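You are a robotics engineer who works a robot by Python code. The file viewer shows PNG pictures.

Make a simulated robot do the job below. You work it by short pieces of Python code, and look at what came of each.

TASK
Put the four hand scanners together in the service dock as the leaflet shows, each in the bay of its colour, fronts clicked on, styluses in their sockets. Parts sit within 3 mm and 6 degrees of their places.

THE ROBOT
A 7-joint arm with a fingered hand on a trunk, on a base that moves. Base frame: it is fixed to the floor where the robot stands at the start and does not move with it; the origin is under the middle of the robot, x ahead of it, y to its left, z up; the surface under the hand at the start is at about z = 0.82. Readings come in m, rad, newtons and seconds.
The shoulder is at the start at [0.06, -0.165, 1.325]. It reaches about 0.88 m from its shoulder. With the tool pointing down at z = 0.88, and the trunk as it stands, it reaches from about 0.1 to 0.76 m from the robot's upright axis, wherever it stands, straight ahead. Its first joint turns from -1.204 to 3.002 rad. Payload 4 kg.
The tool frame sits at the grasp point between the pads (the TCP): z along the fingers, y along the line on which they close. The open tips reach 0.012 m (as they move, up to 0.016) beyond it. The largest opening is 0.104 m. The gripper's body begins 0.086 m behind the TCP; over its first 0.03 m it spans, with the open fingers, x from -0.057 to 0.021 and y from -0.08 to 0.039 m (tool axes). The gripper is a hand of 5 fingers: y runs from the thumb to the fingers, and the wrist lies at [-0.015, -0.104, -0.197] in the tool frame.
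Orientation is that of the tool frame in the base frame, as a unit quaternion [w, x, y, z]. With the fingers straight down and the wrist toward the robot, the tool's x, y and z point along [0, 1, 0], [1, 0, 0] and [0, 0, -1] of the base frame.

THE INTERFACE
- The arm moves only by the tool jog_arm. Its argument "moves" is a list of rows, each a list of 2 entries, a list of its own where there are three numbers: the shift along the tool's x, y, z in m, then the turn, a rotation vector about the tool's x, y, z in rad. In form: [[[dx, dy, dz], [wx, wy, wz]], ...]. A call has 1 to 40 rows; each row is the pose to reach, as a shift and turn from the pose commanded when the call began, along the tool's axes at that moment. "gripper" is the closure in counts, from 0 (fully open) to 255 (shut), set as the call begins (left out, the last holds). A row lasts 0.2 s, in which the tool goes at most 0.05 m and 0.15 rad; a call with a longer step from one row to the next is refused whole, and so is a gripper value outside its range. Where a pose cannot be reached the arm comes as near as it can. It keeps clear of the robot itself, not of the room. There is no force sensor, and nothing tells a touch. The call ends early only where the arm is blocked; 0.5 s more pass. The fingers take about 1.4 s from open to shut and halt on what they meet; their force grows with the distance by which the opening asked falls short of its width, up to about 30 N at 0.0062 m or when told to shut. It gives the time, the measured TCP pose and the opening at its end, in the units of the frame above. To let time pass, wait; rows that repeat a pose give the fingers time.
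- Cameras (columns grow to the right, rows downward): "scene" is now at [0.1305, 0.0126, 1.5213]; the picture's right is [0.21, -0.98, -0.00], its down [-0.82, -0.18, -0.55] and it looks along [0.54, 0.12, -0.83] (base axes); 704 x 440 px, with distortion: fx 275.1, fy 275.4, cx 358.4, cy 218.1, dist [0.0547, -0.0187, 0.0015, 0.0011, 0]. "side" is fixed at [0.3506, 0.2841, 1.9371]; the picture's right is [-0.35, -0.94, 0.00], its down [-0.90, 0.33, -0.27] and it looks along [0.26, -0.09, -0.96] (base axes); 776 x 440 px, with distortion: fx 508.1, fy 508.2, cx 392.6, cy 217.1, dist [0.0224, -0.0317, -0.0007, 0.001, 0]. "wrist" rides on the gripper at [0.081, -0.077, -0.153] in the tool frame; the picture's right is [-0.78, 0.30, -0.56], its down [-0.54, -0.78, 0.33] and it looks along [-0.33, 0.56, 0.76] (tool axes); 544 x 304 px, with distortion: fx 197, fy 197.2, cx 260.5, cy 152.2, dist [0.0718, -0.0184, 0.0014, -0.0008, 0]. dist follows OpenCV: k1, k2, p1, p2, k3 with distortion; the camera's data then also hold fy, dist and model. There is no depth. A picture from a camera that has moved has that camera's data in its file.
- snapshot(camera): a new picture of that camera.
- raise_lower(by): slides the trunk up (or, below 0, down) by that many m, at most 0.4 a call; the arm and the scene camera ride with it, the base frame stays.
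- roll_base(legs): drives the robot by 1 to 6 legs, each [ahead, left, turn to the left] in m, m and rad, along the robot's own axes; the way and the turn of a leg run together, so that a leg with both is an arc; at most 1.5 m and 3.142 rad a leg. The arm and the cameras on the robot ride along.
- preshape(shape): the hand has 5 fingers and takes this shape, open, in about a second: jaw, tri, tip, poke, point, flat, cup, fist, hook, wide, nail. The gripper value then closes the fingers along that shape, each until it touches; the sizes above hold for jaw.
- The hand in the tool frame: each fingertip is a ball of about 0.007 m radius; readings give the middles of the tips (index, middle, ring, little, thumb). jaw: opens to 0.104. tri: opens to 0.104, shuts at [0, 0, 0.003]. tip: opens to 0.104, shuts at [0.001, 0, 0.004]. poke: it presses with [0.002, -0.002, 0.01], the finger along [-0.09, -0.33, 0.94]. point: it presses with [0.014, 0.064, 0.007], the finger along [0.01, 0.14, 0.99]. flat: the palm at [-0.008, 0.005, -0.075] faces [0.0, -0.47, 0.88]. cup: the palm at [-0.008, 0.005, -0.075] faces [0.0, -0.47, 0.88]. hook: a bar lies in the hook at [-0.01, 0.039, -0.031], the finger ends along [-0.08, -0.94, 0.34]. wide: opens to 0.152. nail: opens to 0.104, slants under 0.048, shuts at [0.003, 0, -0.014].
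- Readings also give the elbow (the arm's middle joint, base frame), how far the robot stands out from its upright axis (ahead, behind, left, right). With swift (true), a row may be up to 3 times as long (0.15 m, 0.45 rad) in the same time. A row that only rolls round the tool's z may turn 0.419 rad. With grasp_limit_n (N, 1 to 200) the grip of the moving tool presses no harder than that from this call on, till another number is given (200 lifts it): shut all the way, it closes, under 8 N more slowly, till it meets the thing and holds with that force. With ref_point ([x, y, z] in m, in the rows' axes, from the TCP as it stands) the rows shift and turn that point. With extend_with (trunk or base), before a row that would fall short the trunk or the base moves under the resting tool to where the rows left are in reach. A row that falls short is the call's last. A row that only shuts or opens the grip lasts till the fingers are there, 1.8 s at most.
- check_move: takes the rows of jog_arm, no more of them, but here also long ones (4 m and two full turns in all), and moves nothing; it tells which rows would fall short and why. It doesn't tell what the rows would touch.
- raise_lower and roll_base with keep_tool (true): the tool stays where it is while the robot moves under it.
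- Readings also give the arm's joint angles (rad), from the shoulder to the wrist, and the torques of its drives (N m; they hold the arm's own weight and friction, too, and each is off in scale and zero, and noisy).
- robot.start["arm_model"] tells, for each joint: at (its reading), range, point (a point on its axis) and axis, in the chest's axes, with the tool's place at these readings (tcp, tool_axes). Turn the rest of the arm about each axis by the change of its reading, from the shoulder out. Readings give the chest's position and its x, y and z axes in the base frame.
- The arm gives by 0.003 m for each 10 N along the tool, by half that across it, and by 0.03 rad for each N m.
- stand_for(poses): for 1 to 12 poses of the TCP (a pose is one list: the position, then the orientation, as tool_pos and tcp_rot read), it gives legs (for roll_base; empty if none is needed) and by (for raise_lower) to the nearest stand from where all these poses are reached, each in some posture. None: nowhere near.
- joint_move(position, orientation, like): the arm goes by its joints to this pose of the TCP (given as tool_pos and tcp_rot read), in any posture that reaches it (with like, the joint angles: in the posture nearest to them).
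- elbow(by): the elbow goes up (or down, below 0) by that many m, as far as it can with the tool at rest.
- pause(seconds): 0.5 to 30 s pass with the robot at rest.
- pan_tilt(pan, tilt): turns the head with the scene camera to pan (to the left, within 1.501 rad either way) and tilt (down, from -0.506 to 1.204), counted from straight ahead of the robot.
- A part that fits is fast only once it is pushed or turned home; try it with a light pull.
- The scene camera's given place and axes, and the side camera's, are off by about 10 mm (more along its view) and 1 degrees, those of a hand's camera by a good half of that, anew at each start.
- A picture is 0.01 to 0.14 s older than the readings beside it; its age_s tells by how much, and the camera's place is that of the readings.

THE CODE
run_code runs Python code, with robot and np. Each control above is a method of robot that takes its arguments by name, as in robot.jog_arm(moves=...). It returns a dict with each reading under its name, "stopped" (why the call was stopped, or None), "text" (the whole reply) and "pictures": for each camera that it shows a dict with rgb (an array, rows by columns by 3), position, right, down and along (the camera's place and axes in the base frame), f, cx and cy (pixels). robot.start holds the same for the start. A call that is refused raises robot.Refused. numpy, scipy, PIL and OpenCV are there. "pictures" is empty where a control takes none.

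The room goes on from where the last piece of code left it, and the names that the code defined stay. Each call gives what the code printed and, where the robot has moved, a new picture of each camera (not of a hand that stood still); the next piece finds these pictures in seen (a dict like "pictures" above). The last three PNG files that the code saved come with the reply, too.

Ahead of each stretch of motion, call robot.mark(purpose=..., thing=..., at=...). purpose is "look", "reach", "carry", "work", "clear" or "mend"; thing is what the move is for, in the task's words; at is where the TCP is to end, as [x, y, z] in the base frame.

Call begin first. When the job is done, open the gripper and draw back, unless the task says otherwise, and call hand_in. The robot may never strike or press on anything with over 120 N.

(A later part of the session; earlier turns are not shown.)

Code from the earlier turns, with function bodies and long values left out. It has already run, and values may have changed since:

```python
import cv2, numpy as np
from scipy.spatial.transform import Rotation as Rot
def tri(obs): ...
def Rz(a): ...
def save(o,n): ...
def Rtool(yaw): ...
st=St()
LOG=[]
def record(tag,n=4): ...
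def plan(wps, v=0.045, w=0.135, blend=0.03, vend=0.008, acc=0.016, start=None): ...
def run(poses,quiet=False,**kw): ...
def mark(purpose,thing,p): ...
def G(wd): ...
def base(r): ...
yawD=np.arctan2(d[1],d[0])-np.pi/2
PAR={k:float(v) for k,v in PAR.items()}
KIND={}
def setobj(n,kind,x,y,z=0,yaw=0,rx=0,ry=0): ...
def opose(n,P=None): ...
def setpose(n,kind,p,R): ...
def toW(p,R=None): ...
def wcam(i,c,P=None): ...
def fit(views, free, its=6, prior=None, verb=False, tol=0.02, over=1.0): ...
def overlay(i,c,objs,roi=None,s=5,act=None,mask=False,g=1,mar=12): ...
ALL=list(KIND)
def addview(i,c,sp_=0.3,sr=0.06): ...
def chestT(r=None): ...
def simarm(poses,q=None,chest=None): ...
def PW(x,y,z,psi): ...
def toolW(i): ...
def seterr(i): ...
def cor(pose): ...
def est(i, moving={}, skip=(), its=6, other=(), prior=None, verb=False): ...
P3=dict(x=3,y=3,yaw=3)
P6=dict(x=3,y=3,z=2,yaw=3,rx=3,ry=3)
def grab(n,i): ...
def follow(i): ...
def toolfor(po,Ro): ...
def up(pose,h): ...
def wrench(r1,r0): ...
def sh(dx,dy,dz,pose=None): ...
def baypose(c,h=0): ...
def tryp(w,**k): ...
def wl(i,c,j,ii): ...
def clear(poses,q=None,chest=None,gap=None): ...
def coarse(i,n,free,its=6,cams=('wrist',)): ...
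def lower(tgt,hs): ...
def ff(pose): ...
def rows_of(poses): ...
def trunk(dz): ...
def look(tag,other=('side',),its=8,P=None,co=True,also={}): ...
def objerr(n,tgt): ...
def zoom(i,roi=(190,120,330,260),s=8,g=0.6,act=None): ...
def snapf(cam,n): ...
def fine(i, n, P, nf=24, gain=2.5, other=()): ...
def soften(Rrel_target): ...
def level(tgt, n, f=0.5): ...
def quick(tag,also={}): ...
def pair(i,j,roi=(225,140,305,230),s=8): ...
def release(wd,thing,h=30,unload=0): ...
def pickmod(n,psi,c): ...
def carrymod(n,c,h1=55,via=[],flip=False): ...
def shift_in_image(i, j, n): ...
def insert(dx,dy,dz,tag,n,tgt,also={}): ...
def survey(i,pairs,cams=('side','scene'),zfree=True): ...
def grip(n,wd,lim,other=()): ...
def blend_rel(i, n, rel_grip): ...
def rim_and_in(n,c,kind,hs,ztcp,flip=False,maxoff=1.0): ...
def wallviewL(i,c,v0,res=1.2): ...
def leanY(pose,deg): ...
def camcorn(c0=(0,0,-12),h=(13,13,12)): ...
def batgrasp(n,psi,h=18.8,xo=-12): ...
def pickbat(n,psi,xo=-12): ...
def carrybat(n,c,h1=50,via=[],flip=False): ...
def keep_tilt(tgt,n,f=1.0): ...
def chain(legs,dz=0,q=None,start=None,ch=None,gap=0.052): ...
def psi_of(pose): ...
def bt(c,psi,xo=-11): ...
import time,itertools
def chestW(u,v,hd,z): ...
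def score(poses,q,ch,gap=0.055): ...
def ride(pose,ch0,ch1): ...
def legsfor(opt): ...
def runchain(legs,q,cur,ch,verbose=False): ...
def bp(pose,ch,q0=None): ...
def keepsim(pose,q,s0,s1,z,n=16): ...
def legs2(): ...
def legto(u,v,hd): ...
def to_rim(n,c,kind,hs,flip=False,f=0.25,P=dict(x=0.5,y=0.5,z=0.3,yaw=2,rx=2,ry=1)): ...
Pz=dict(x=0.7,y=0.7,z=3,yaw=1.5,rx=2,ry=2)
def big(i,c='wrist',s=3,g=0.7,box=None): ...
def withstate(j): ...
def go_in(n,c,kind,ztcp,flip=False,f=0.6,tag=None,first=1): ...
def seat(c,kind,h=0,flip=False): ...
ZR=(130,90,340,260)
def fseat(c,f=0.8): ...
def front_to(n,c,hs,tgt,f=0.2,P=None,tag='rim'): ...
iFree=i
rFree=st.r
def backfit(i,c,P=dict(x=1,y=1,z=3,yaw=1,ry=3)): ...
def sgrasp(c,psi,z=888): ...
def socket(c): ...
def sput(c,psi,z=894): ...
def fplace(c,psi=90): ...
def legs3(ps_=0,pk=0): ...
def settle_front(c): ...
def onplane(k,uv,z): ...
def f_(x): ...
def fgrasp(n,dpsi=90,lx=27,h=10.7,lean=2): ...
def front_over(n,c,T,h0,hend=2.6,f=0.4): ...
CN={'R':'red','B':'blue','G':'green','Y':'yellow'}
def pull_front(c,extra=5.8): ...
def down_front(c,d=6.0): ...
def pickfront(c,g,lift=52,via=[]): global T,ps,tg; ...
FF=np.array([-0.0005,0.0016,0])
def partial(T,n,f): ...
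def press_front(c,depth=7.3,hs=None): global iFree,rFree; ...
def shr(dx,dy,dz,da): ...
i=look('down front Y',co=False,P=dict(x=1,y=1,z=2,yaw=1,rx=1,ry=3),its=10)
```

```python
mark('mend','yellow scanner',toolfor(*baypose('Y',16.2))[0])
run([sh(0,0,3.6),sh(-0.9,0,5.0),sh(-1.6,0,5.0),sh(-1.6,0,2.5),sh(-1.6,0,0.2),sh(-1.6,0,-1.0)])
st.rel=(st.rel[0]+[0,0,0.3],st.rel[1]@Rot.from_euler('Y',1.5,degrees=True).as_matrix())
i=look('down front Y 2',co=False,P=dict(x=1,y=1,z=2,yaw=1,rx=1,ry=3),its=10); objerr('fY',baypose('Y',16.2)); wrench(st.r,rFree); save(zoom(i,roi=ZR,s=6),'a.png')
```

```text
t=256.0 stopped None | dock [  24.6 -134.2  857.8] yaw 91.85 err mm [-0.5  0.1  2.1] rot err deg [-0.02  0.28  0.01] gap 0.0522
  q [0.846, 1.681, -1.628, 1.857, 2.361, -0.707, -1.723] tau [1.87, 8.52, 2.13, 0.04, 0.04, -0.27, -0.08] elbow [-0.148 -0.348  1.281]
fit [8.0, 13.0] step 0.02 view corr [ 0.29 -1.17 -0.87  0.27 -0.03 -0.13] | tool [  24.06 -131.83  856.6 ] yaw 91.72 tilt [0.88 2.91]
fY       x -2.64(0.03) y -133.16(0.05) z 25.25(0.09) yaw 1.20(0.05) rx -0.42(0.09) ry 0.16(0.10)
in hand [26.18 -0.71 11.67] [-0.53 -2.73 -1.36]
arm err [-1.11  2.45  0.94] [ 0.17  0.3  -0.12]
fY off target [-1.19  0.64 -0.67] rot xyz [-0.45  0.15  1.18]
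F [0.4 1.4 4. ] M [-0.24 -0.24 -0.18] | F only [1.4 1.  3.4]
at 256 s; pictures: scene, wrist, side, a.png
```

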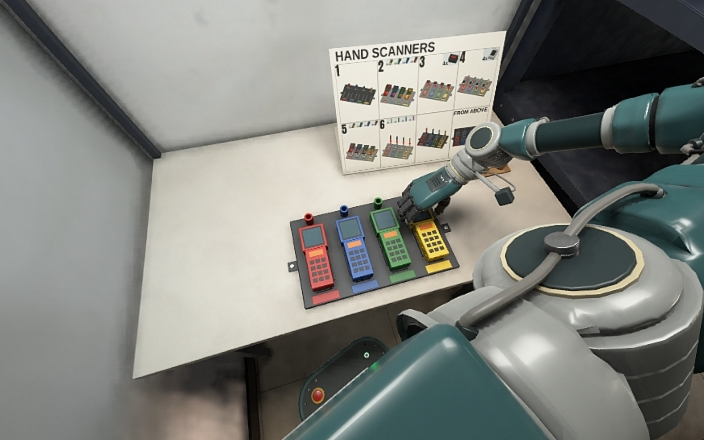

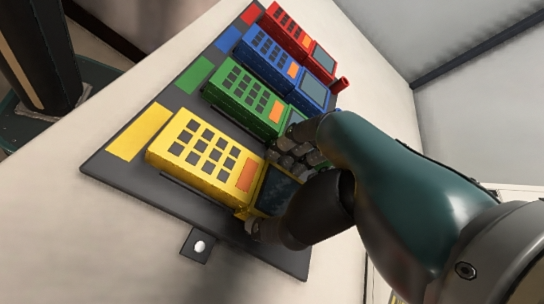

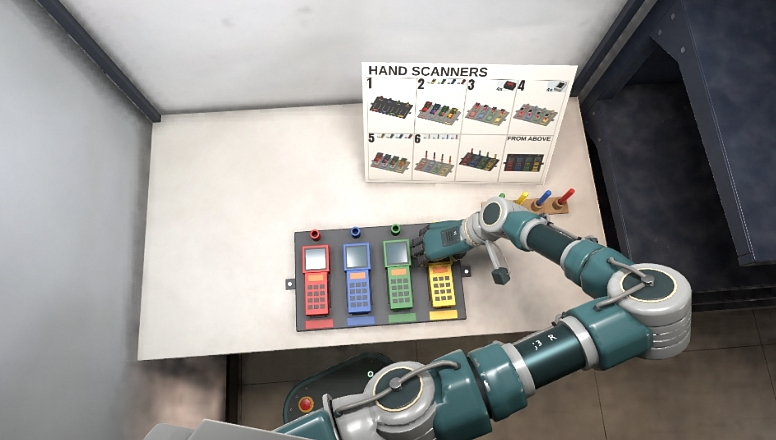

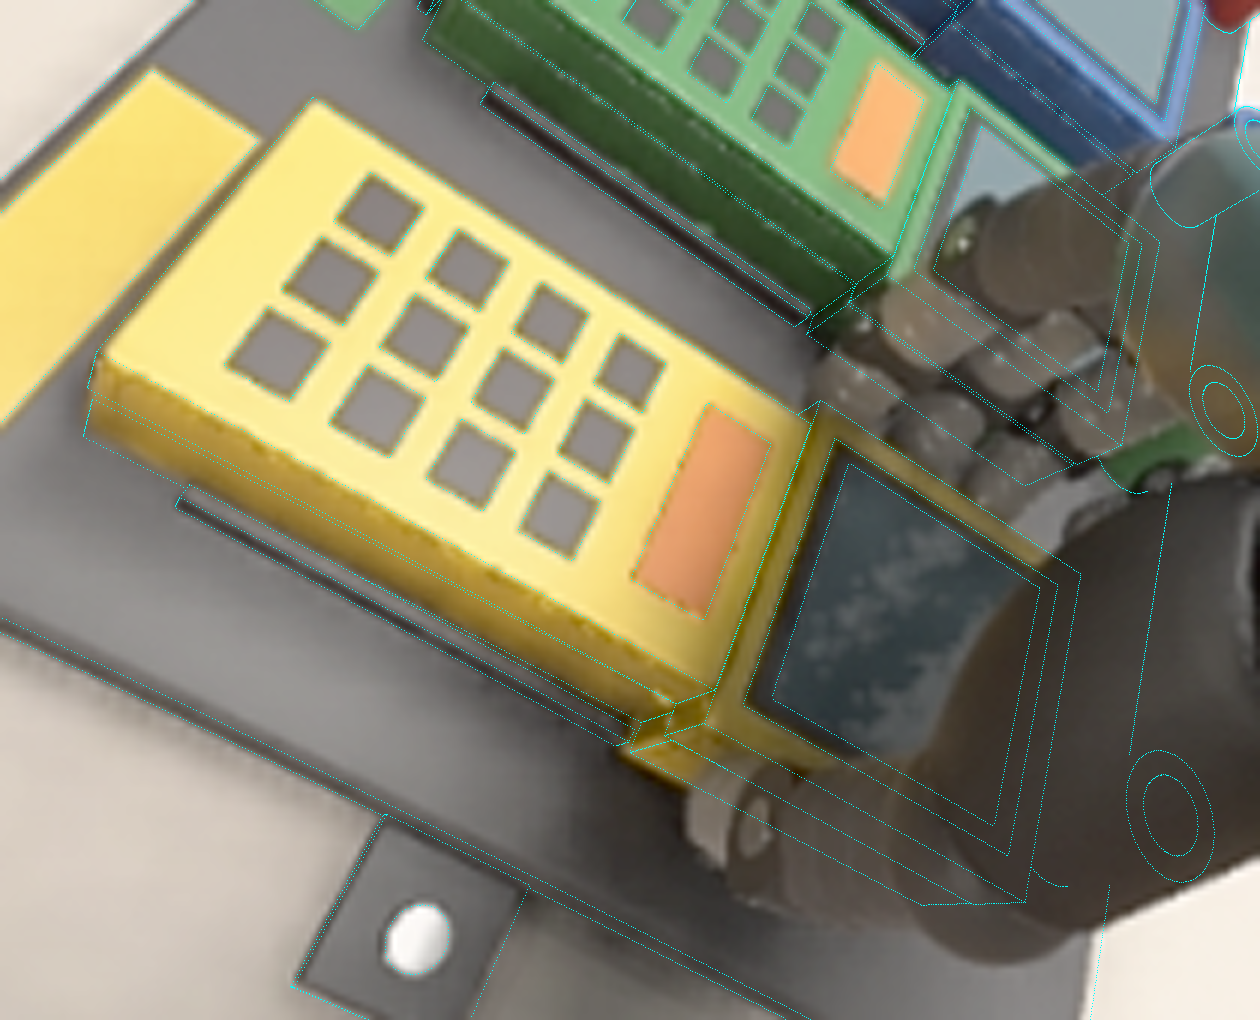

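```python
def legs4(ps_,pk):
    L=[]; prev=None
    for c in'RBYG':
        g=sgrasp(c,ps_); t=sput(c,pk)
        L+=[('s'+c,([up(prev,60)] if prev else [])+[up(g,62),g]),('k'+c,[up(g,75),up(t,65),t])]; prev=t
    return L
cur=up((st.p,st.R),40); cur2=PW(20,-180,950,70); q0=simarm([cur])[-1][0]; q02=simarm(plan([cur,cur2]))[-1][0]; t0=time.time()
pc,Rc=chestT(); S3=(toW(pc)[0],toW(pc)[1],np.degrees(np.arctan2(Rc[1,0],Rc[0,0])-yawD)); print(S3)
def summ(res): return '%d ok, margin %.2f step %.2f clear %d'%(len([r for r in res if r[1]]),min(r[2] for r in res),max(r[3] for r in res),min(r[4][0] for r in res))
for a,b in((0,0),(20,30),(40,45),(40,60),(40,90),(20,90)):
    q,c_,res=runchain(legs4(a,b),q0,cur,chestT()); print('stay',a,b,summ(res))
for S in((-405,68,-13),(-400,60,0),(-420,40,-5),(-380,80,-10)):
    q,ch=keepsim(cur2,q02,S3,S,1.267)
    for a,b in((0,0),(0,30),(20,30),(20,60),(30,90)):
        q_,c_,res=runchain(legs4(a,b),q,cur2,ch); print(S,'keep',a,b,summ(res))
print(time.time()-t0)
```

```text
(np.float64(-362.5250685237302), np.float64(106.096219316864), np.float64(20.068666605975245))
stay 0 0 1 ok, margin 0.00 step 0.26 clear 55
stay 20 30 1 ok, margin 0.00 step 0.49 clear 21
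stay 40 45 8 ok, margin 0.00 step 0.56 clear -7
stay 40 60 8 ok, margin 0.00 step 0.56 clear -7
stay 40 90 8 ok, margin 0.00 step 0.56 clear -7
stay 20 90 8 ok, margin 0.00 step 0.32 clear 21
keep True 0.47 144 [ 0.99  1.04 -1.19  1.8   1.75 -1.05 -0.88]
(-405, 68, -13) keep 0 0 8 ok, margin 0.47 step 0.22 clear 56
(-405, 68, -13) keep 0 30 8 ok, margin 0.62 step 0.15 clear 56
(-405, 68, -13) keep 20 30 8 ok, margin 0.62 step 0.20 clear 21
(-405, 68, -13) keep 20 60 8 ok, margin 0.65 step 0.16 clear 21
(-405, 68, -13) keep 30 90 8 ok, margin 0.57 step 0.18 clear 5
keep True 0.46 133 [ 0.87  1.38 -1.17  1.95  1.85 -0.88 -0.89]
(-400, 60, 0) keep 0 0 8 ok, margin 0.38 step 0.25 clear 55
(-400, 60, 0) keep 0 30 8 ok, margin 0.47 step 0.18 clear 55
(-400, 60, 0) keep 20 30 8 ok, margin 0.48 step 0.23 clear 21
(-400, 60, 0) keep 20 60 8 ok, margin 0.59 step 0.18 clear 21
(-400, 60, 0) keep 30 90 8 ok, margin 0.69 step 0.19 clear 5
keep True 0.47 128 [ 0.94  1.17 -1.17  1.87  1.75 -0.97 -0.8 ]
(-420, 40, -5) keep 0 0 8 ok, margin 0.44 step 0.22 clear 51
(-420, 40, -5) keep 0 30 8 ok, margin 0.59 step 0.16 clear 51
(-420, 40, -5) keep 20 30 8 ok, margin 0.61 step 0.21 clear 21
(-420, 40, -5) keep 20 60 8 ok, margin 0.72 step 0.17 clear 21
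(-420, 40, -5) keep 30 90 8 ok, margin 0.65 step 0.19 clear 5
keep True 0.46 145 [ 0.94  1.2  -1.18  1.89  1.8  -1.   -0.91]
(-380, 80, -10) keep 0 0 8 ok, margin 0.40 step 0.24 clear 56
(-380, 80, -10) keep 0 30 8 ok, margin 0.50 step 0.16 clear 56
(-380, 80, -10) keep 20 30 8 ok, margin 0.51 step 0.21 clear 21
(-380, 80, -10) keep 20 60 8 ok, margin 0.63 step 0.16 clear 21
(-380, 80, -10) keep 30 90 8 ok, margin 0.71 step 0.18 clear 5
6.847583532333374
at 256 s; pictures: none, as the robot has not moved
```

```python
cur=up((st.p,st.R),42); q0=simarm([cur])[-1][0]
for S in((-405,68,-13),(-390,70,-10),(-380,60,-15),(-375,90,-10)):
    ch=chestW(*S,1.267); rp=ride(cur,chestT(),ch); print(S,toW(*rp)[0].round(0),round(psi_of(rp)))
    for a,b in((0,0),(0,30),(0,60)):
        q_,c_,res=runchain(legs4(a,b),q0,rp,ch,verbose=(S[0]==-390 and b==30)); print('  ride',a,b,summ(res))
```

```text
(-405, 68, -13) [-211. -346.  898.] 59
  ride 0 0 8 ok, margin 0.51 step 0.28 clear 43
  ride 0 30 8 ok, margin 0.59 step 0.28 clear 43
  ride 0 60 8 ok, margin 0.59 step 0.28 clear 43
(-390, 70, -10) [-175. -334.  898.] 62
  ride 0 0 8 ok, margin 0.46 step 0.33 clear 46
   sR True [ 1.06  1.12 -1.38  1.29  1.43 -0.6   0.01] 0.58 0.33 46 shelf
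   kR True [ 1.08  0.3  -1.56  1.76  0.6  -1.09  0.9 ] 0.54 0.15 56 shelf
   sB True [ 1.08  1.12 -1.44  1.45  1.22 -0.61  0.28] 0.55 0.14 91 shelf
   kB True [ 1.09  0.55 -1.54  1.87  0.67 -0.98  0.79] 0.54 0.13 88 shelf
   sY True [ 1.09  1.09 -1.46  1.57  1.03 -0.66  0.52] 0.55 0.12 114 shelf
   kY True [ 1.1   0.96 -1.51  1.85  1.01 -0.71  0.34] 0.60 0.11 113 shelf
   sG True [ 1.08  1.04 -1.46  1.66  0.87 -0.74  0.71] 0.60 0.13 128 sty
   kG True [ 1.1   0.77 -1.53  1.89  0.8  -0.84  0.61] 0.54 0.10 124 shelf
  ride 0 30 8 ok, margin 0.54 step 0.33 clear 46
  ride 0 60 8 ok, margin 0.58 step 0.33 clear 46
(-380, 60, -15) [-201. -361.  898.] 57
  ride 0 0 8 ok, margin 0.46 step 0.33 clear 39
  ride 0 30 8 ok, margin 0.55 step 0.33 clear 39
  ride 0 60 8 ok, margin 0.61 step 0.33 clear 39
(-375, 90, -10) [-160. -314.  898.] 62
  ride 0 0 8 ok, margin 0.42 step 0.31 clear 52
  ride 0 30 8 ok, margin 0.48 step 0.31 clear 52
  ride 0 60 8 ok, margin 0.56 step 0.31 clear 52
at 256 s; pictures: none, as the robot has not moved
```

```python
release(0.066,'yellow front',h=42,unload=1.8); settle_front('Y')
run(plan([up((st.p,st.R),42)],acc=0.012,vend=0.008))
def sgrasp(c,psi,z=876):
    p,R=opose('s'+c); q=p+Rtool(np.radians(psi))@[2.5,-1.0,0]; return PW(q[0],q[1],z,psi)
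gS=sgrasp('R',0); mark('reach','red stylus',gS[0])
base(robot.roll_base(legs=[legto(-385,80,-10)]))
i=look('after turn 3')
def survey2(i,cams=('side','scene')):
    fr={}; act=['dock']
    for c in'RBGY': fr.update({'f'+c+'.'+k:v for k,v in dict(x=1.5,y=1.5,yaw=2,z=2,ry=2,rx=1).items()}); act.append('f'+c)
    fr.update(addview(i,'scene',0.6,0.15)); fit([(i,c,ALL,act) for c in cams],fr,its=8,over=1.25); print(fit.cs)
    for c in'RBGY': objerr('f'+c,baypose(c,16.2))
survey2(i)
```

```text
t=258.0 stopped None | dock [  23.9 -133.8  899.2] yaw 91.85 err mm [-1.3  0.5 -0.3] rot err deg [-0.    0.17  0.01] gap 0.0676
  q [0.918, 1.77, -1.59, 1.936, 2.311, -0.792, -1.625] tau [2.13, 8.58, 3.39, 0.65, 0.49, 0.02, -0.08] elbow [-0.172 -0.352  1.296]
None [0.197, 0.4169, -0.46] [0.1917, 0.4123, 1.266]
t=260.0 stopped None | dock [-168.8 -324.3  900.3] yaw 62.36 err mm [0. 0. 0.] rot err deg [0. 0. 0.] gap 0.0676
  q [0.916, 1.772, -1.59, 1.937, 2.313, -0.791, -1.625] tau [2.35, 7.93, 3.68, 0.07, 0.41, -0.15, -0.06] elbow [-0.449 -0.421  1.297]
fit [7.5] step 0.04 view corr [-0.23  2.11 -1.06 -0.19 -0.21 -0.15] | tool [-168.78 -323.8   898.85] yaw 62.13 tilt [1.87 1.91]
arm err [-0.02  0.53 -1.45] [-0.07 -0.32 -0.23]
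[9.2, 6.9]
fR off target [ 0.14 -0.46  0.77] rot xyz [-1.34  0.29 -0.6 ]
fB off target [-1.14 -0.22  0.26] rot xyz [-0.45  0.29 -0.07]
fG off target [0.51 1.13 0.38] rot xyz [1.44 0.22 0.63]
fY off target [-1.16  0.68  0.48] rot xyz [0.41 0.03 1.02]
at 260 s; pictures: scene, wrist, side
```

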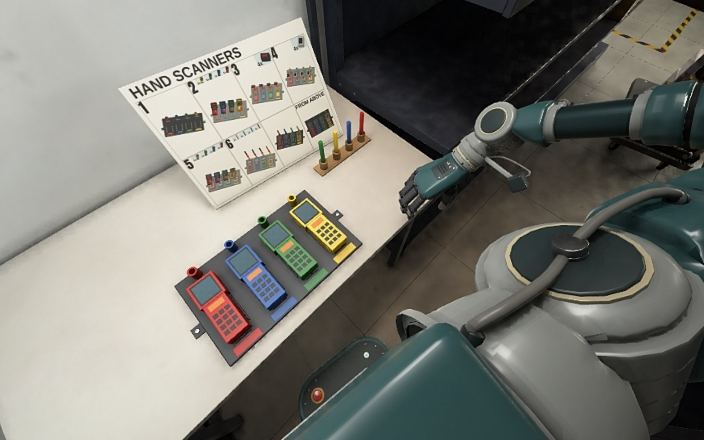

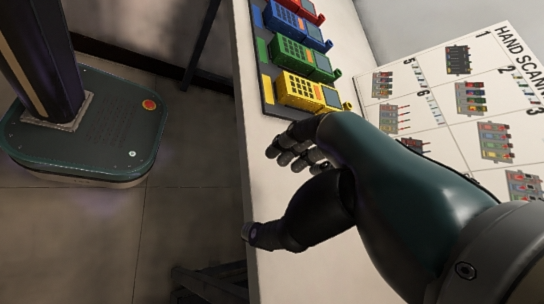

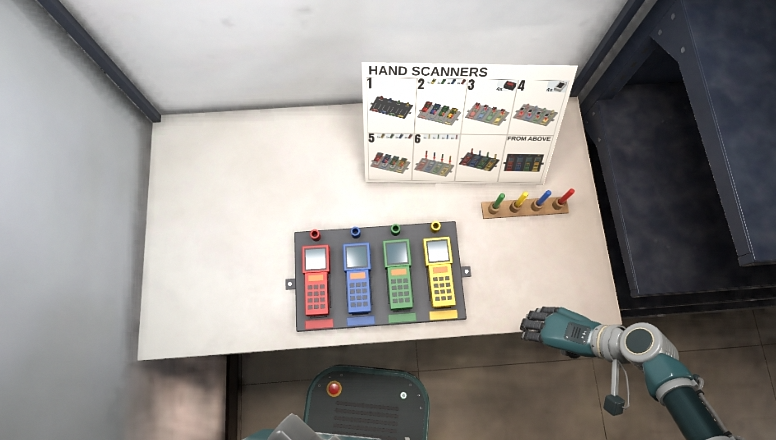

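```python
import inspect
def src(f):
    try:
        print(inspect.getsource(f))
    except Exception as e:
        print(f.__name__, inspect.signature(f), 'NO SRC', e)
```

```text
at 260 s; pictures: none, as the robot has not moved
```

```python
import dis, io, contextlib
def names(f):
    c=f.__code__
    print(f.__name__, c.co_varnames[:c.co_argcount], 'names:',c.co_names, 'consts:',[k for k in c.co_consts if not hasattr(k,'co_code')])
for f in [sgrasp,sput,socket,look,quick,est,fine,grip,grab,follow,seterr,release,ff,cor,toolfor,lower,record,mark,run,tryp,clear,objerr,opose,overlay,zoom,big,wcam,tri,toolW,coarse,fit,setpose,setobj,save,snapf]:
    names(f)
print({k:v for k,v in PAR.items() if k.startswith('s')})
print(ALL, KIND, P3,P6,Pz,ZR)
print(i, LOG[i].keys() if isinstance(LOG[i],dict) else type(LOG[i]))
print(st.p, st.R, st.ep, st.eR, FF)
print(gS)
```

```text
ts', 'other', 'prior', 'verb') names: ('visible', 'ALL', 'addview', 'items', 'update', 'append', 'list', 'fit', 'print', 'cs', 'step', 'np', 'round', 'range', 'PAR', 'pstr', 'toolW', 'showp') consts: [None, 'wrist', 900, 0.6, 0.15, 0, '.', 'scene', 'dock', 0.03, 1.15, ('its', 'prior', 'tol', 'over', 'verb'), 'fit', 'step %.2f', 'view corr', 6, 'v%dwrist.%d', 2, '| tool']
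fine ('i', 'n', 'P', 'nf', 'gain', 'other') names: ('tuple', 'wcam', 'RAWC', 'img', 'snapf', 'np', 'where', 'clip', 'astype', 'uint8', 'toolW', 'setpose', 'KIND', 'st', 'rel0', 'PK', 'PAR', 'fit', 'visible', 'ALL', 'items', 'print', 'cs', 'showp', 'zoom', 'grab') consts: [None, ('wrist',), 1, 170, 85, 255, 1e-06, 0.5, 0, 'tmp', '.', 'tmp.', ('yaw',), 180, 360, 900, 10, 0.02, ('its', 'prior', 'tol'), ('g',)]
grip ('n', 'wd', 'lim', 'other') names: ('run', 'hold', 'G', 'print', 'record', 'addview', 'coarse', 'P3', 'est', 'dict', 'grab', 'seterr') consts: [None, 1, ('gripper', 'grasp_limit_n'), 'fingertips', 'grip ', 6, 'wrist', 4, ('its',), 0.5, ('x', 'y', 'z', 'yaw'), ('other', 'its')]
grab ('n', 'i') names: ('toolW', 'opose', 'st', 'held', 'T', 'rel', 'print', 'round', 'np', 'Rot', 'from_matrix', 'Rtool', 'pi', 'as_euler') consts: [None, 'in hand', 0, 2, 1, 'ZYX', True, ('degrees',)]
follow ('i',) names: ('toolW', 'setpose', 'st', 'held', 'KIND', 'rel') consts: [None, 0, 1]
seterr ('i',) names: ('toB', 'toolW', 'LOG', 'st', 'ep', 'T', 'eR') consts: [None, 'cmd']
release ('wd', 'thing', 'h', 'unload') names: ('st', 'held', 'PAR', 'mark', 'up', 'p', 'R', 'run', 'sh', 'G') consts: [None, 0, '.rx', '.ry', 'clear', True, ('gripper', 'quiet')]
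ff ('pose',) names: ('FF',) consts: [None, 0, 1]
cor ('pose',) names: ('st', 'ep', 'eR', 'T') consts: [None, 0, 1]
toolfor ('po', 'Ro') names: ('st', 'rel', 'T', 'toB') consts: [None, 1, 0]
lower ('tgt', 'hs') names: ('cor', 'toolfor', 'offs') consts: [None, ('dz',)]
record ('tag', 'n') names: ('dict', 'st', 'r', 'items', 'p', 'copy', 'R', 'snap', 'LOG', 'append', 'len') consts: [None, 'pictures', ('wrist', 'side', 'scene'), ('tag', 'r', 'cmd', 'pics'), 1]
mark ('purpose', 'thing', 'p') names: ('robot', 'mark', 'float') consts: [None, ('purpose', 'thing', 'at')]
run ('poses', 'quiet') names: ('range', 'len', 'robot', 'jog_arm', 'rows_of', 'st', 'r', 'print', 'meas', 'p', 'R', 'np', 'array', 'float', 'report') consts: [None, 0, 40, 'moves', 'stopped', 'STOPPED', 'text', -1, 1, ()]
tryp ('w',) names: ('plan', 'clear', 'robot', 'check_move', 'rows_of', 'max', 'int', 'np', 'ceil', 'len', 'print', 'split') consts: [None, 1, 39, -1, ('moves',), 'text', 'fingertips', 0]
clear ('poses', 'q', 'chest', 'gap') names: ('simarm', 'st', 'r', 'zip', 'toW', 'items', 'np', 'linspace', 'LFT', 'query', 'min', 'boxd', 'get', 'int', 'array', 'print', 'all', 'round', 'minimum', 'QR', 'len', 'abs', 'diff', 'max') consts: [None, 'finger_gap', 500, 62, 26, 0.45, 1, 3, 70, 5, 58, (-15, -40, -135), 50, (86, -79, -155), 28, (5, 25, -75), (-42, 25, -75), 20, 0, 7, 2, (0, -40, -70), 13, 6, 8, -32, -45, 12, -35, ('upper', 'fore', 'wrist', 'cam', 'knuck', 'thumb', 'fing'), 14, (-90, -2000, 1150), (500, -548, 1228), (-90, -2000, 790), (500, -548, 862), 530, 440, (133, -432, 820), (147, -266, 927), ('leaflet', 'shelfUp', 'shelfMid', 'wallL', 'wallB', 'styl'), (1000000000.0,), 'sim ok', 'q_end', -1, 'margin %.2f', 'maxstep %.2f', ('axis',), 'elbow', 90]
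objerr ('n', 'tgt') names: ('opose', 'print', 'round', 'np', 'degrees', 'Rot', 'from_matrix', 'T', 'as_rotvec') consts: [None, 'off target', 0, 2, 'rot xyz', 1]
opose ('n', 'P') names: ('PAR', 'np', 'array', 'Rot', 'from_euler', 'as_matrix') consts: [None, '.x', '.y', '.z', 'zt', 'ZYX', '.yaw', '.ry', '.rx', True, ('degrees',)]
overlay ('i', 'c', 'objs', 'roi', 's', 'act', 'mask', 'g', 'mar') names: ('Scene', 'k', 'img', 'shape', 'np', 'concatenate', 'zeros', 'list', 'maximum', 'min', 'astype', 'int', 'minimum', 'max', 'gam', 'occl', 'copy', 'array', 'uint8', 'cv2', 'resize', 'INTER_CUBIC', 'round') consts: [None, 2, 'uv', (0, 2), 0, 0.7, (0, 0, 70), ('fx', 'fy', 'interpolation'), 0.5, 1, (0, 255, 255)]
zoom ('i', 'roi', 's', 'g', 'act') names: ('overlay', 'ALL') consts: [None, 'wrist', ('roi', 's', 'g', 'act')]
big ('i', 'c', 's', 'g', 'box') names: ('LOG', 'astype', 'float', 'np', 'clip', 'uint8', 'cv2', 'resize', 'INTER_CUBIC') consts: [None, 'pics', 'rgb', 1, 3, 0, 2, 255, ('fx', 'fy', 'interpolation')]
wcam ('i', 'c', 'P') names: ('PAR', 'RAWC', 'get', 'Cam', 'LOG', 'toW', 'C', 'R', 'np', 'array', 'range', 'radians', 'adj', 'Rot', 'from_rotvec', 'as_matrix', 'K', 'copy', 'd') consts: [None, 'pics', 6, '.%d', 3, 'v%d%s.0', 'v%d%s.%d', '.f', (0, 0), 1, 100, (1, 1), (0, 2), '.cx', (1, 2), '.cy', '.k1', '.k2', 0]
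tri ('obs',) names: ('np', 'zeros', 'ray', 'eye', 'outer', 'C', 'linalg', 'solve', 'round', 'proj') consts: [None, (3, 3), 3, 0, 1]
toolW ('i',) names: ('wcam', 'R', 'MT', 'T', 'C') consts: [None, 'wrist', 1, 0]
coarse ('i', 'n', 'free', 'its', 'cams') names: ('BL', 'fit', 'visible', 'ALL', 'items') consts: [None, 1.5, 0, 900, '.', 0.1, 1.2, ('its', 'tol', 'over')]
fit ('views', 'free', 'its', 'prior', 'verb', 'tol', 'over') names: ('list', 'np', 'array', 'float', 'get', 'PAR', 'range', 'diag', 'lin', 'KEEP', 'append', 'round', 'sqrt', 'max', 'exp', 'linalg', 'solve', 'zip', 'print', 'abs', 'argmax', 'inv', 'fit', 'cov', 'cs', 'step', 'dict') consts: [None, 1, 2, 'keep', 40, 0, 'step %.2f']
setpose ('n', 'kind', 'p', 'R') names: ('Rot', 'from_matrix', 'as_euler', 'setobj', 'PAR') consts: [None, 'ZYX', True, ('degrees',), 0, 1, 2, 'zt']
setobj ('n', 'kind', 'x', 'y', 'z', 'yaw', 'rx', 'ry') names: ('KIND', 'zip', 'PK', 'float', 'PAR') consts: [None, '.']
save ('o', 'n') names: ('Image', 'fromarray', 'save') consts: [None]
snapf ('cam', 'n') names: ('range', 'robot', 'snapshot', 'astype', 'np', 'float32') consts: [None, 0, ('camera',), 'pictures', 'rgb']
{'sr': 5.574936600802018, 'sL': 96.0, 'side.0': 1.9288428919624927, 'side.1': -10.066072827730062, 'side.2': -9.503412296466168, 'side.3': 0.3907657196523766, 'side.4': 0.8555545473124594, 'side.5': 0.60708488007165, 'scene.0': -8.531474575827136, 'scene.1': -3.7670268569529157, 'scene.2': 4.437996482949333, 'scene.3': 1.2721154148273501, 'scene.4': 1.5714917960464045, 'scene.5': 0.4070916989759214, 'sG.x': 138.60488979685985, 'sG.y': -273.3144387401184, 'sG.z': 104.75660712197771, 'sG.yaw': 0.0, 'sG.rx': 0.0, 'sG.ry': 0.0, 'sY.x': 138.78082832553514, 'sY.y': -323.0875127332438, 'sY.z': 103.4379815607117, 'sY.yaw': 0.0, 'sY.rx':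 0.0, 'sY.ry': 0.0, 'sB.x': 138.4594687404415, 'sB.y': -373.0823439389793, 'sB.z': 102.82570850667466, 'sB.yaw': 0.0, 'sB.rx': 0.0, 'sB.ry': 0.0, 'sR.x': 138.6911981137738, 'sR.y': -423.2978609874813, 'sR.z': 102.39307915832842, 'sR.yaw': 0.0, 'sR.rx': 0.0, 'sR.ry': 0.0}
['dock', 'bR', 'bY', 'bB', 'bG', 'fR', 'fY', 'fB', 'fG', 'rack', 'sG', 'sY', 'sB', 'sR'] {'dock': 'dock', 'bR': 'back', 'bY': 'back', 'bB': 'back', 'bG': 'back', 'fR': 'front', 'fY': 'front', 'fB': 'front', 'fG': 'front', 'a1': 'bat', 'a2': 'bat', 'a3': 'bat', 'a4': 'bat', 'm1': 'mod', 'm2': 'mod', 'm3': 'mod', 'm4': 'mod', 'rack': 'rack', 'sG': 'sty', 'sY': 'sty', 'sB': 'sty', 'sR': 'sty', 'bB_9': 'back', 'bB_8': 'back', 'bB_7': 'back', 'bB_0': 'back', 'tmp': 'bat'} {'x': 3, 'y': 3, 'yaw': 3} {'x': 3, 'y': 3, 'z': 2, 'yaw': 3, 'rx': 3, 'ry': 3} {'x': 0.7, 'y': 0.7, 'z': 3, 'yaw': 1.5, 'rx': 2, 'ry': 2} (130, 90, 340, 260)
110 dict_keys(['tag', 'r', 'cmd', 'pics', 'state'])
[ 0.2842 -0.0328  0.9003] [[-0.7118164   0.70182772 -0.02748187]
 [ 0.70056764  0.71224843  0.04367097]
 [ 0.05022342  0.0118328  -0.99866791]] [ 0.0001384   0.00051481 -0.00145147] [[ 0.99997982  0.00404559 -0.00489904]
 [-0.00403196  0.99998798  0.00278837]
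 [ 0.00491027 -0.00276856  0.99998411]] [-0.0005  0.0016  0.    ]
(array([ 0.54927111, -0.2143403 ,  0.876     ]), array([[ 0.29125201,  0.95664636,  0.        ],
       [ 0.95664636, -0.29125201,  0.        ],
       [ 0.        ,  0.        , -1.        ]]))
at 260 s; pictures: none, as the robot has not moved
```

```python
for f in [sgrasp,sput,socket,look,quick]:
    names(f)
print(socket('R'), sput('R',30,882))
print(st.r['text'][:1500])
i=record('before styluses')
save(big(i,'side',2,0.7),'a.png'); save(big(i,'scene',2,0.7),'b.png'); save(big(i,'wrist',3,0.7),'c.png')
```

```text
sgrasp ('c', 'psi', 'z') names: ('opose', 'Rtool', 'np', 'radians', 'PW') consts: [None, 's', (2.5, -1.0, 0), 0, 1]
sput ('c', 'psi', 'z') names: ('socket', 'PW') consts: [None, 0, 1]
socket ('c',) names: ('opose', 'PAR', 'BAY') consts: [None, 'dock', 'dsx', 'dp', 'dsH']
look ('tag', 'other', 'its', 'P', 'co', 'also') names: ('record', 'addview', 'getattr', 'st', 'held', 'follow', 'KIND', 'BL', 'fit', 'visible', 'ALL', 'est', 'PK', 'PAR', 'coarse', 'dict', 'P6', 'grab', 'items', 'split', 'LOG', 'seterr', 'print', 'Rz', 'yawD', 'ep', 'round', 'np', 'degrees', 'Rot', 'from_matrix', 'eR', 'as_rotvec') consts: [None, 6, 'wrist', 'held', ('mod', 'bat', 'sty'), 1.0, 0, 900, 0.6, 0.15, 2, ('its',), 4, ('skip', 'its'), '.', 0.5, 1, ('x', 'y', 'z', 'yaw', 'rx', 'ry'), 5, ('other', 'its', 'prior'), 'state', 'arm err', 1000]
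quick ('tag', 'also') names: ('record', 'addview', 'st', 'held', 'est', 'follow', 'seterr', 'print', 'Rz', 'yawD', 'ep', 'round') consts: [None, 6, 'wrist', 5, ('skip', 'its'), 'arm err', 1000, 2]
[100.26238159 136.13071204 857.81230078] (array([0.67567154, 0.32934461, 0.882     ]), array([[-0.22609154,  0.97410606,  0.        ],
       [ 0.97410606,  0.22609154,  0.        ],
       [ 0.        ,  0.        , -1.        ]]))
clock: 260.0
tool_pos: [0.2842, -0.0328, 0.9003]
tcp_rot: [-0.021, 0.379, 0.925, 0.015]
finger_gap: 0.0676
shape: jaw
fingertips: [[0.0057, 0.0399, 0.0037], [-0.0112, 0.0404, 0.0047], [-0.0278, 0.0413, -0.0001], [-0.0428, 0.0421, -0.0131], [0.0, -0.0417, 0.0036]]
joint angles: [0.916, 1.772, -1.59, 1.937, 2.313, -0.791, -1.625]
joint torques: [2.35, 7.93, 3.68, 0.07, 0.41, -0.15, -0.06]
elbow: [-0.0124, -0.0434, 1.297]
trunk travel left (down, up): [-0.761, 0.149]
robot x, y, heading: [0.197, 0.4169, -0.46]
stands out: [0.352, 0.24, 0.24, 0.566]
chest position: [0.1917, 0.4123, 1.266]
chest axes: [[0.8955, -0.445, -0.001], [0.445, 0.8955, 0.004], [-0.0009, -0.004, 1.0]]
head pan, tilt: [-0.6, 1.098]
at 260 s; pictures: a.png, b.png, c.png
```

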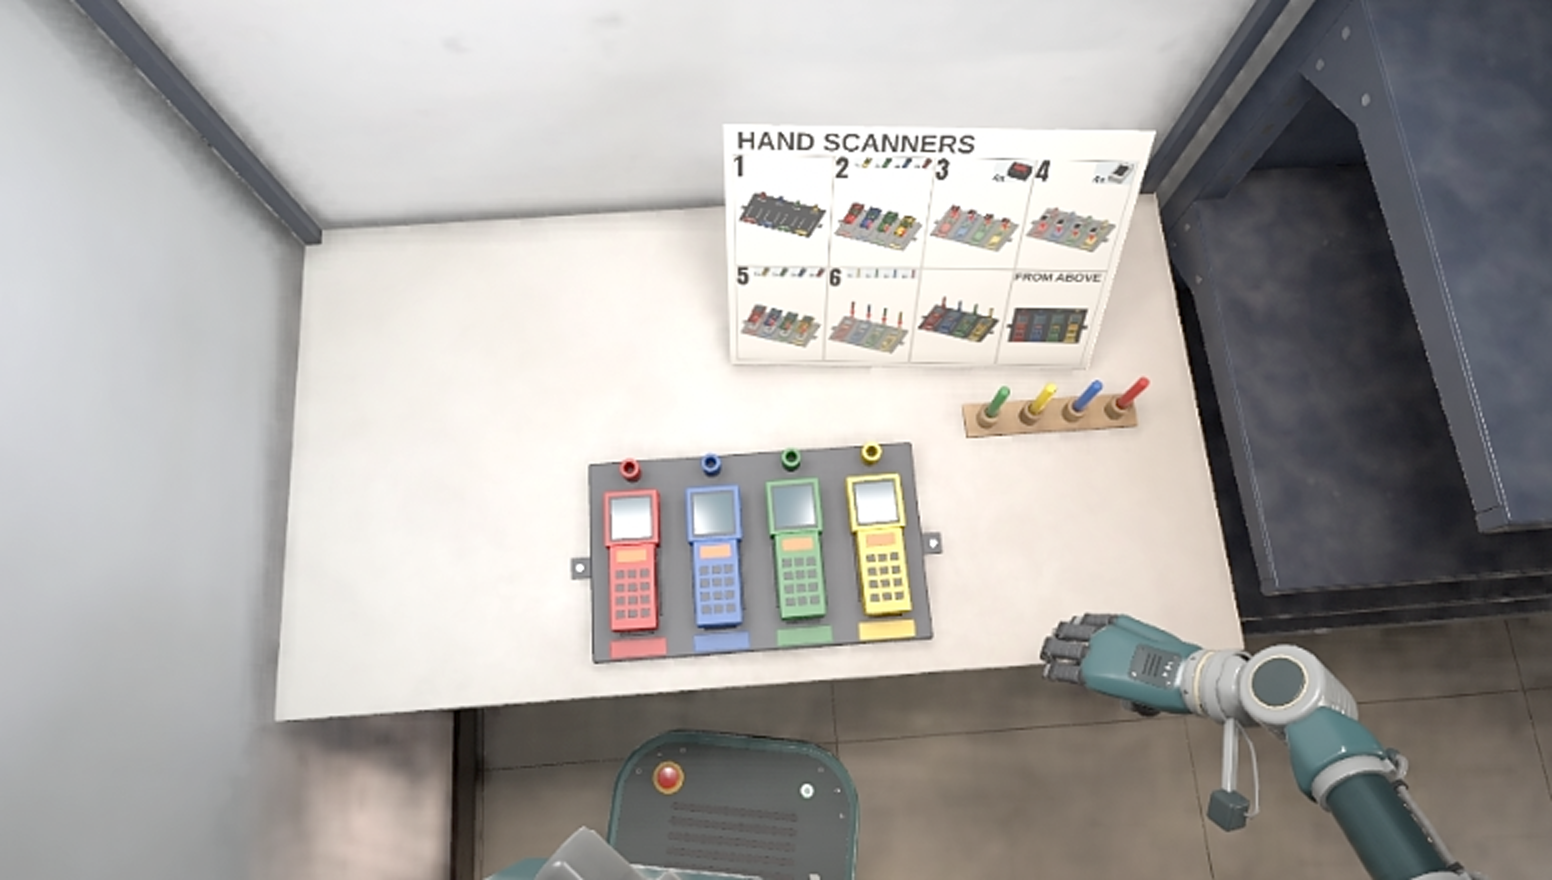

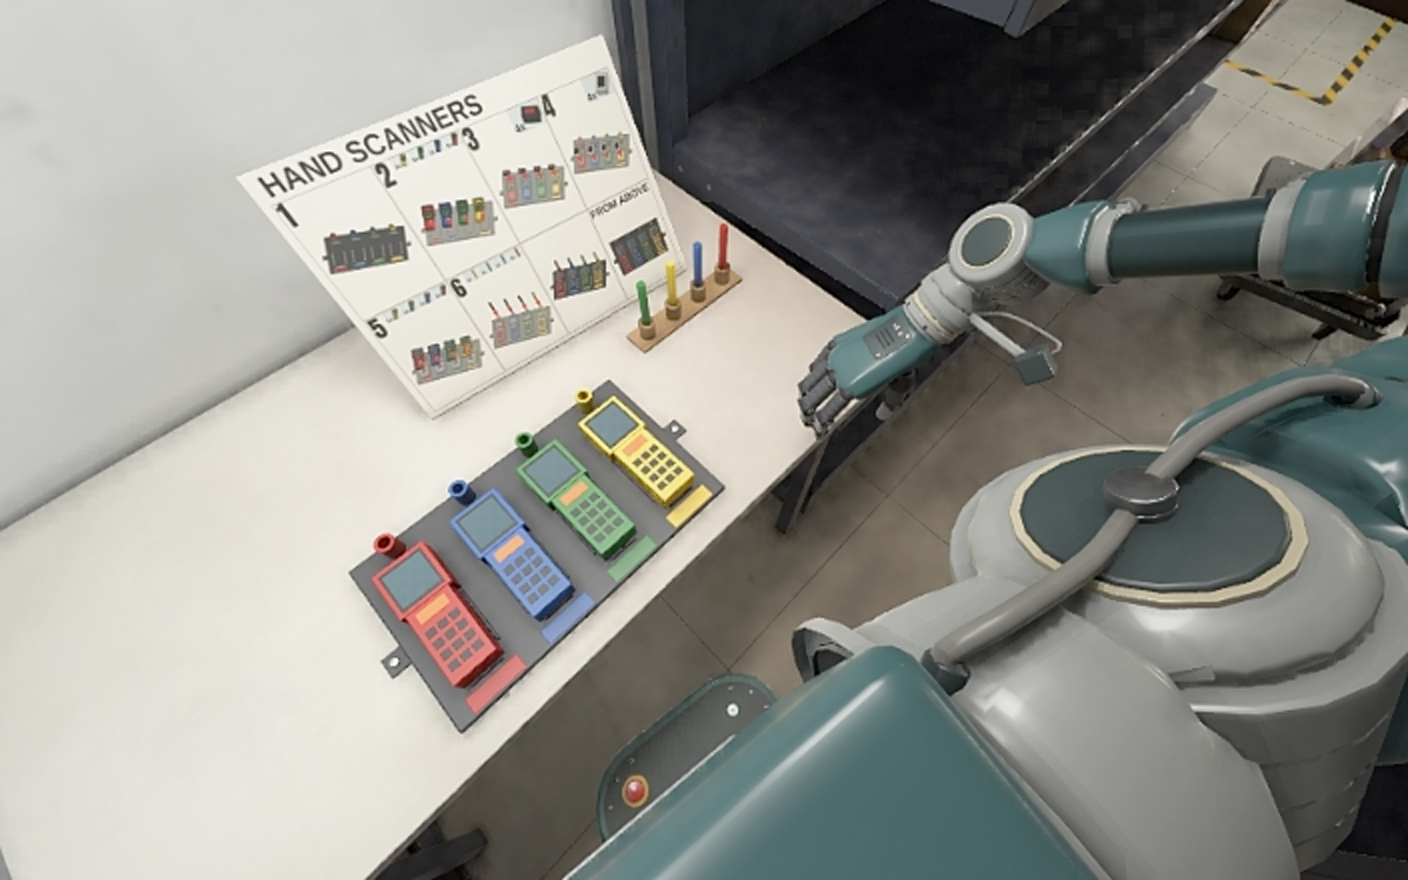

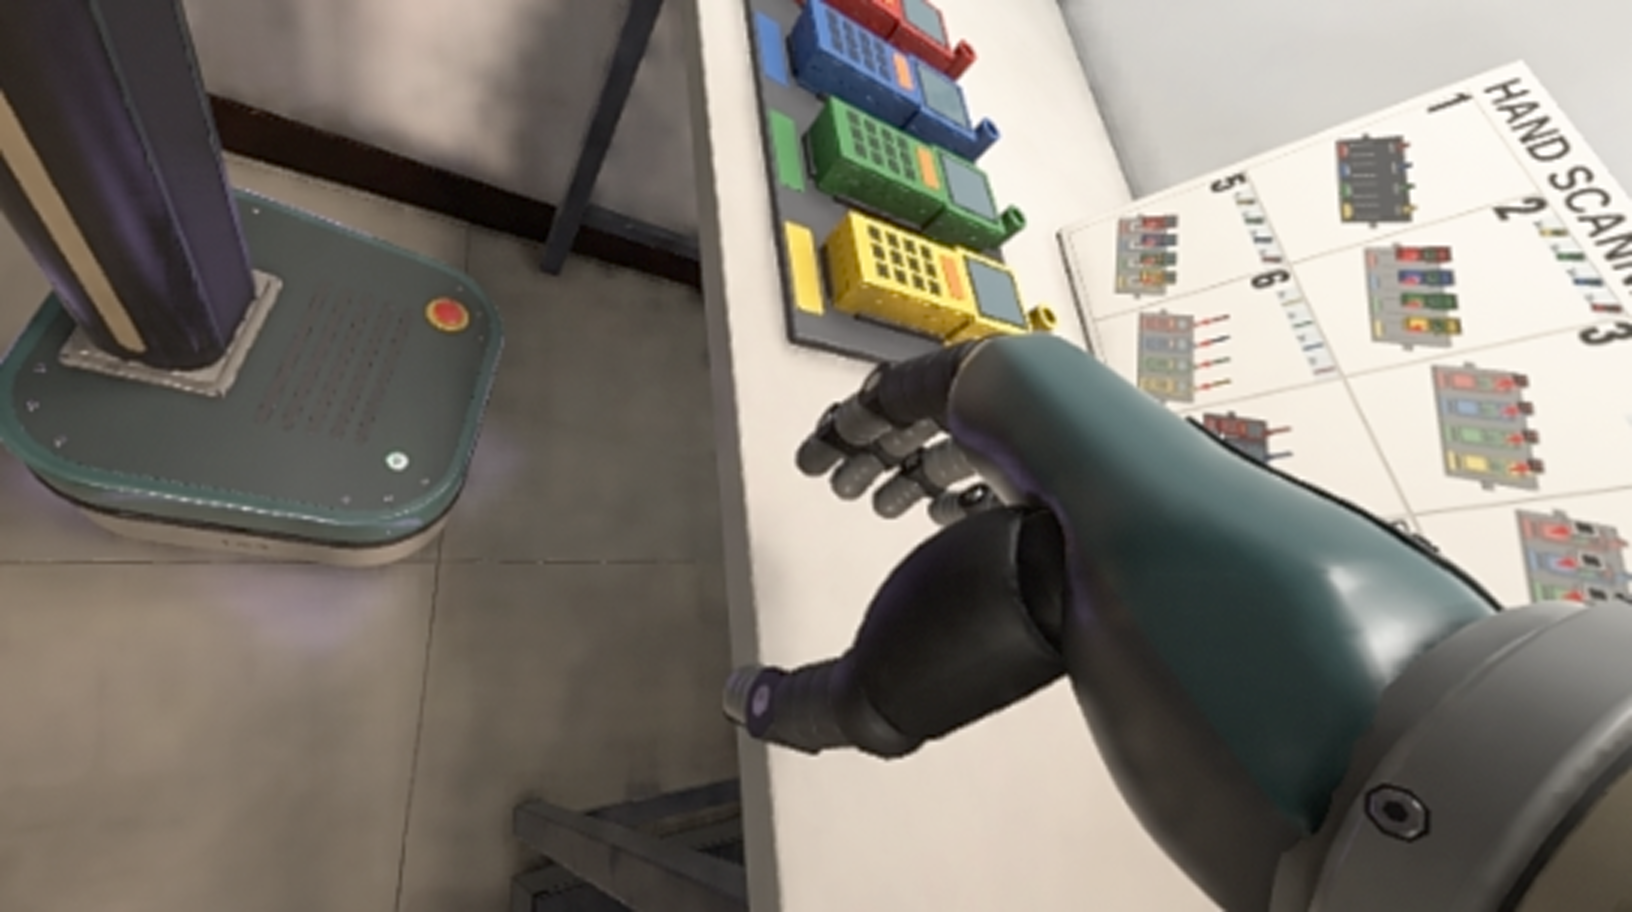

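```python
FF=st.ep.copy()
for c in 'RBGY':
    try: settle_front(c)
    except Exception as e: print(e)
gS=sgrasp('R',0)
print(toW(gS[0]), toW(st.p))
hov=ff(up(gS,72))
print(toW(hov[0]))
w=[PW(-20,-375,950,25),hov]
ps=tryp(w)
print(type(ps), len(ps) if ps is not None else None)
```

```text
[ 137.69119811 -420.79786099  876.        ] [-168.76209562 -324.33048795  900.3       ]
[ 137.70873613 -421.33066366  949.4514665 ]
sim ok True q_end [ 1.1   1.2  -1.28  1.39  1.42 -0.75  0.02] margin 0.55 maxstep 0.25 elbow [-282. -421. 1206.] {'leaflet': (70, 'fing'), 'shelfUp': (53, 'fore'), 'styl': (28, 'thumb')}
11 every row is in reach

<class 'list'> 11
at 260 s; pictures: scene, wrist, side
```

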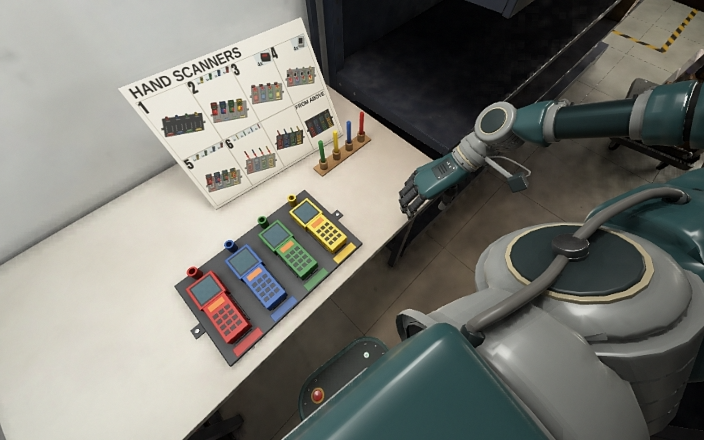

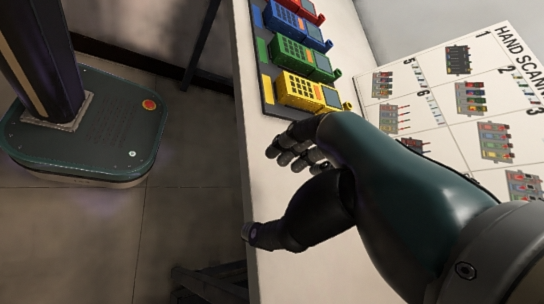

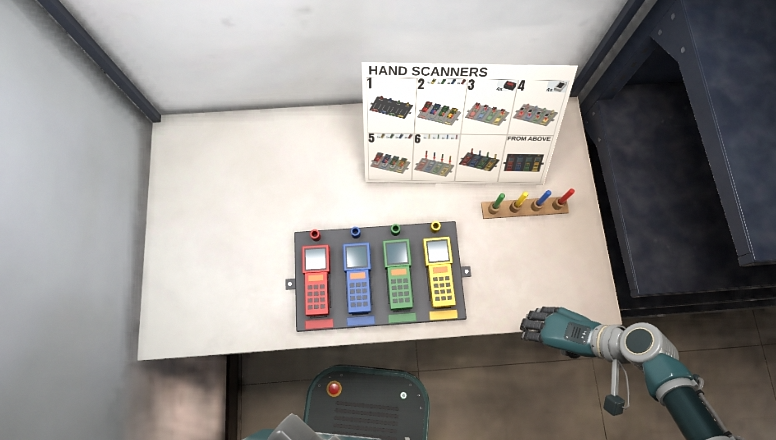

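```python
mark('reach','red stylus',gS[0])
run(ps,gripper=G(0.032),grasp_limit_n=8)
print(st.r['text'][:900])
i=quick('hover sR')
save(big(i,'wrist',3,0.7),'a.png')
save(zoom(i,(190,110,340,260),6),'b.png')
```

```text
t=262.6 stopped None | dock [ 137.  -424.5  949.2] yaw -0.31 err mm [-0.7 -3.2 -0.3] rot err deg [ 0.14  0.18 -0.31] gap 0.0318
  q [1.1, 1.213, -1.283, 1.414, 1.405, -0.747, 0.044] tau [12.13, 5.59, 5.75, 0.65, -0.27, 0.77, 0.02] elbow [-0.283 -0.421  1.207]
clock: 262.6
tool_pos: [0.5475, -0.2177, 0.9492]
tcp_rot: [-0.002, 0.805, 0.593, 0.0]
finger_gap: 0.0318
shape: jaw
fingertips: [[0.0063, 0.0223, 0.0044], [-0.0112, 0.0226, 0.0043], [-0.0282, 0.0237, 0.0001], [-0.0434, 0.026, -0.0116], [0.0011, -0.0241, 0.0031]]
joint angles: [1.1, 1.213, -1.283, 1.414, 1.405, -0.747, 0.044]
joint torques: [12.13, 5.59, 5.75, 0.65, -0.27, 0.77, 0.02]
elbow: [0.1466, -0.0916, 1.2072]
joints allow a turn about the tool's z of: [2.793, -1.222]
trunk travel left (down, up): [-0.761, 0.149]
robot x, y, heading: [0.197, 0.4169, -0.46]
stands out: [0.662, 0.24, 0.24, 0.546]
chest position: [0.1926, 0.4129, 1.2651]
chest axes: [[0.8953, -0.4454, -0.0023], [0.4454, 0.8953, 0.004], [0.0003, -0.0046, 1.0]]
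head pan, tilt: [-0.6, 1.098]
fit [8.5] step 0.13 view corr [ 0.17  0.56 -0.35 -0.01  0.13  0.1 ] | tool [ 136.37 -422.25  948.88] yaw -0.29 tilt [0.03 0.17]
Traceback (most recent call last):
  File "code172", line 4, in <module>
    i=quick('hover sR')
  File "code66", line 5, in quick
    est(i,also,skip=[n],its=5); follow(i); seterr(i); print('arm err',(Rz(-yawD)@st.ep*1000).round(2)); return i
                                ~~~~~~^^^
  File "code28", line 6, in follow
    p,R=toolW(i); setpose(st.held,KIND[st.held],p+R@st.rel[0],R@st.rel[1])
                                  ~~~~^^^^^^^^^
KeyError: None
at 263 s; pictures: scene, wrist, side
```

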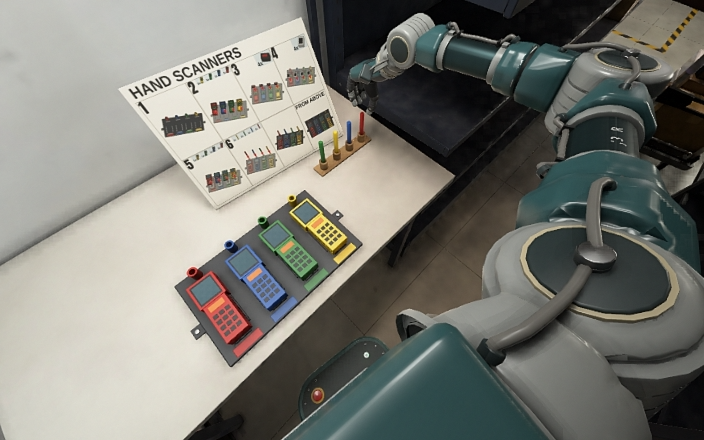

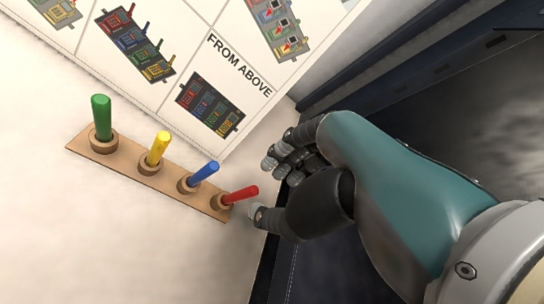

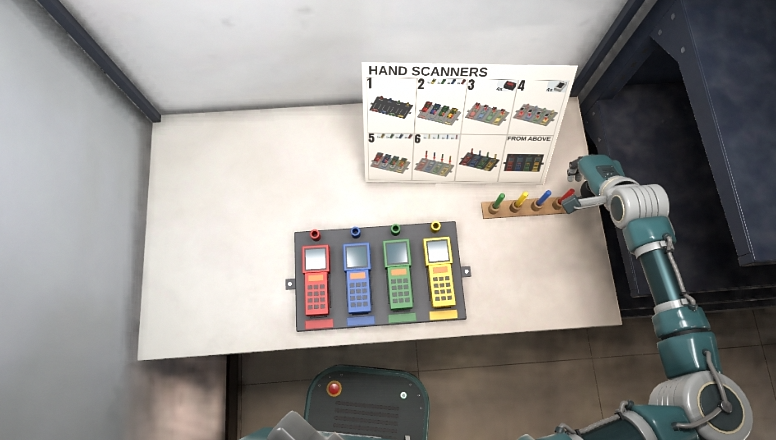

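```python
i=len(LOG)-1
print(i, LOG[i]['tag'])
PS={'x':3,'y':3,'z':2}
est(i,{'rack':{'x':2,'y':2,'yaw':1}, 'sR':PS,'sB':PS,'sY':PS,'sG':PS},its=8,other=('side','scene'))
seterr(i)
p,R=toolW(i); print(p, R.T@(opose('sR')[0]-p))
save(overlay(i,'wrist',ALL,roi=(50,80,310,240),s=6,g=0.8),'a.png')
save(big(i,'wrist',6,0.8,box=(50,80,310,240)),'b.png')
```

```text
112 hover sR
fit [8.3, 9.9, 8.2] step 0.13 view corr [-0.    0.77 -0.31 -0.12  0.09  0.02] | tool [ 136.17 -422.43  949.14] yaw -0.36 tilt [-0.08  0.14]
rack     x 138.95(0.08) y -348.80(0.13) z 0.00 yaw -0.01(0.06) rx 0.00 ry 0.00
sR       x 138.39(0.67) y -423.42(0.70) z 102.60(1.24) yaw 0.00 rx 0.00 ry 0.00
sB       x 139.05(0.36) y -373.85(0.35) z 102.07(0.87) yaw 0.00 rx 0.00 ry 0.00
sY       x 138.98(0.34) y -323.45(0.23) z 104.26(0.87) yaw 0.00 rx 0.00 ry 0.00
sG       x 138.49(0.16) y -273.35(0.13) z 105.18(0.42) yaw 0.00 rx 0.00 ry 0.00
[ 136.17402757 -422.43166854  949.13955658] [-0.94372128  2.28312445 25.53682219]
at 263 s; pictures: a.png, b.png
```

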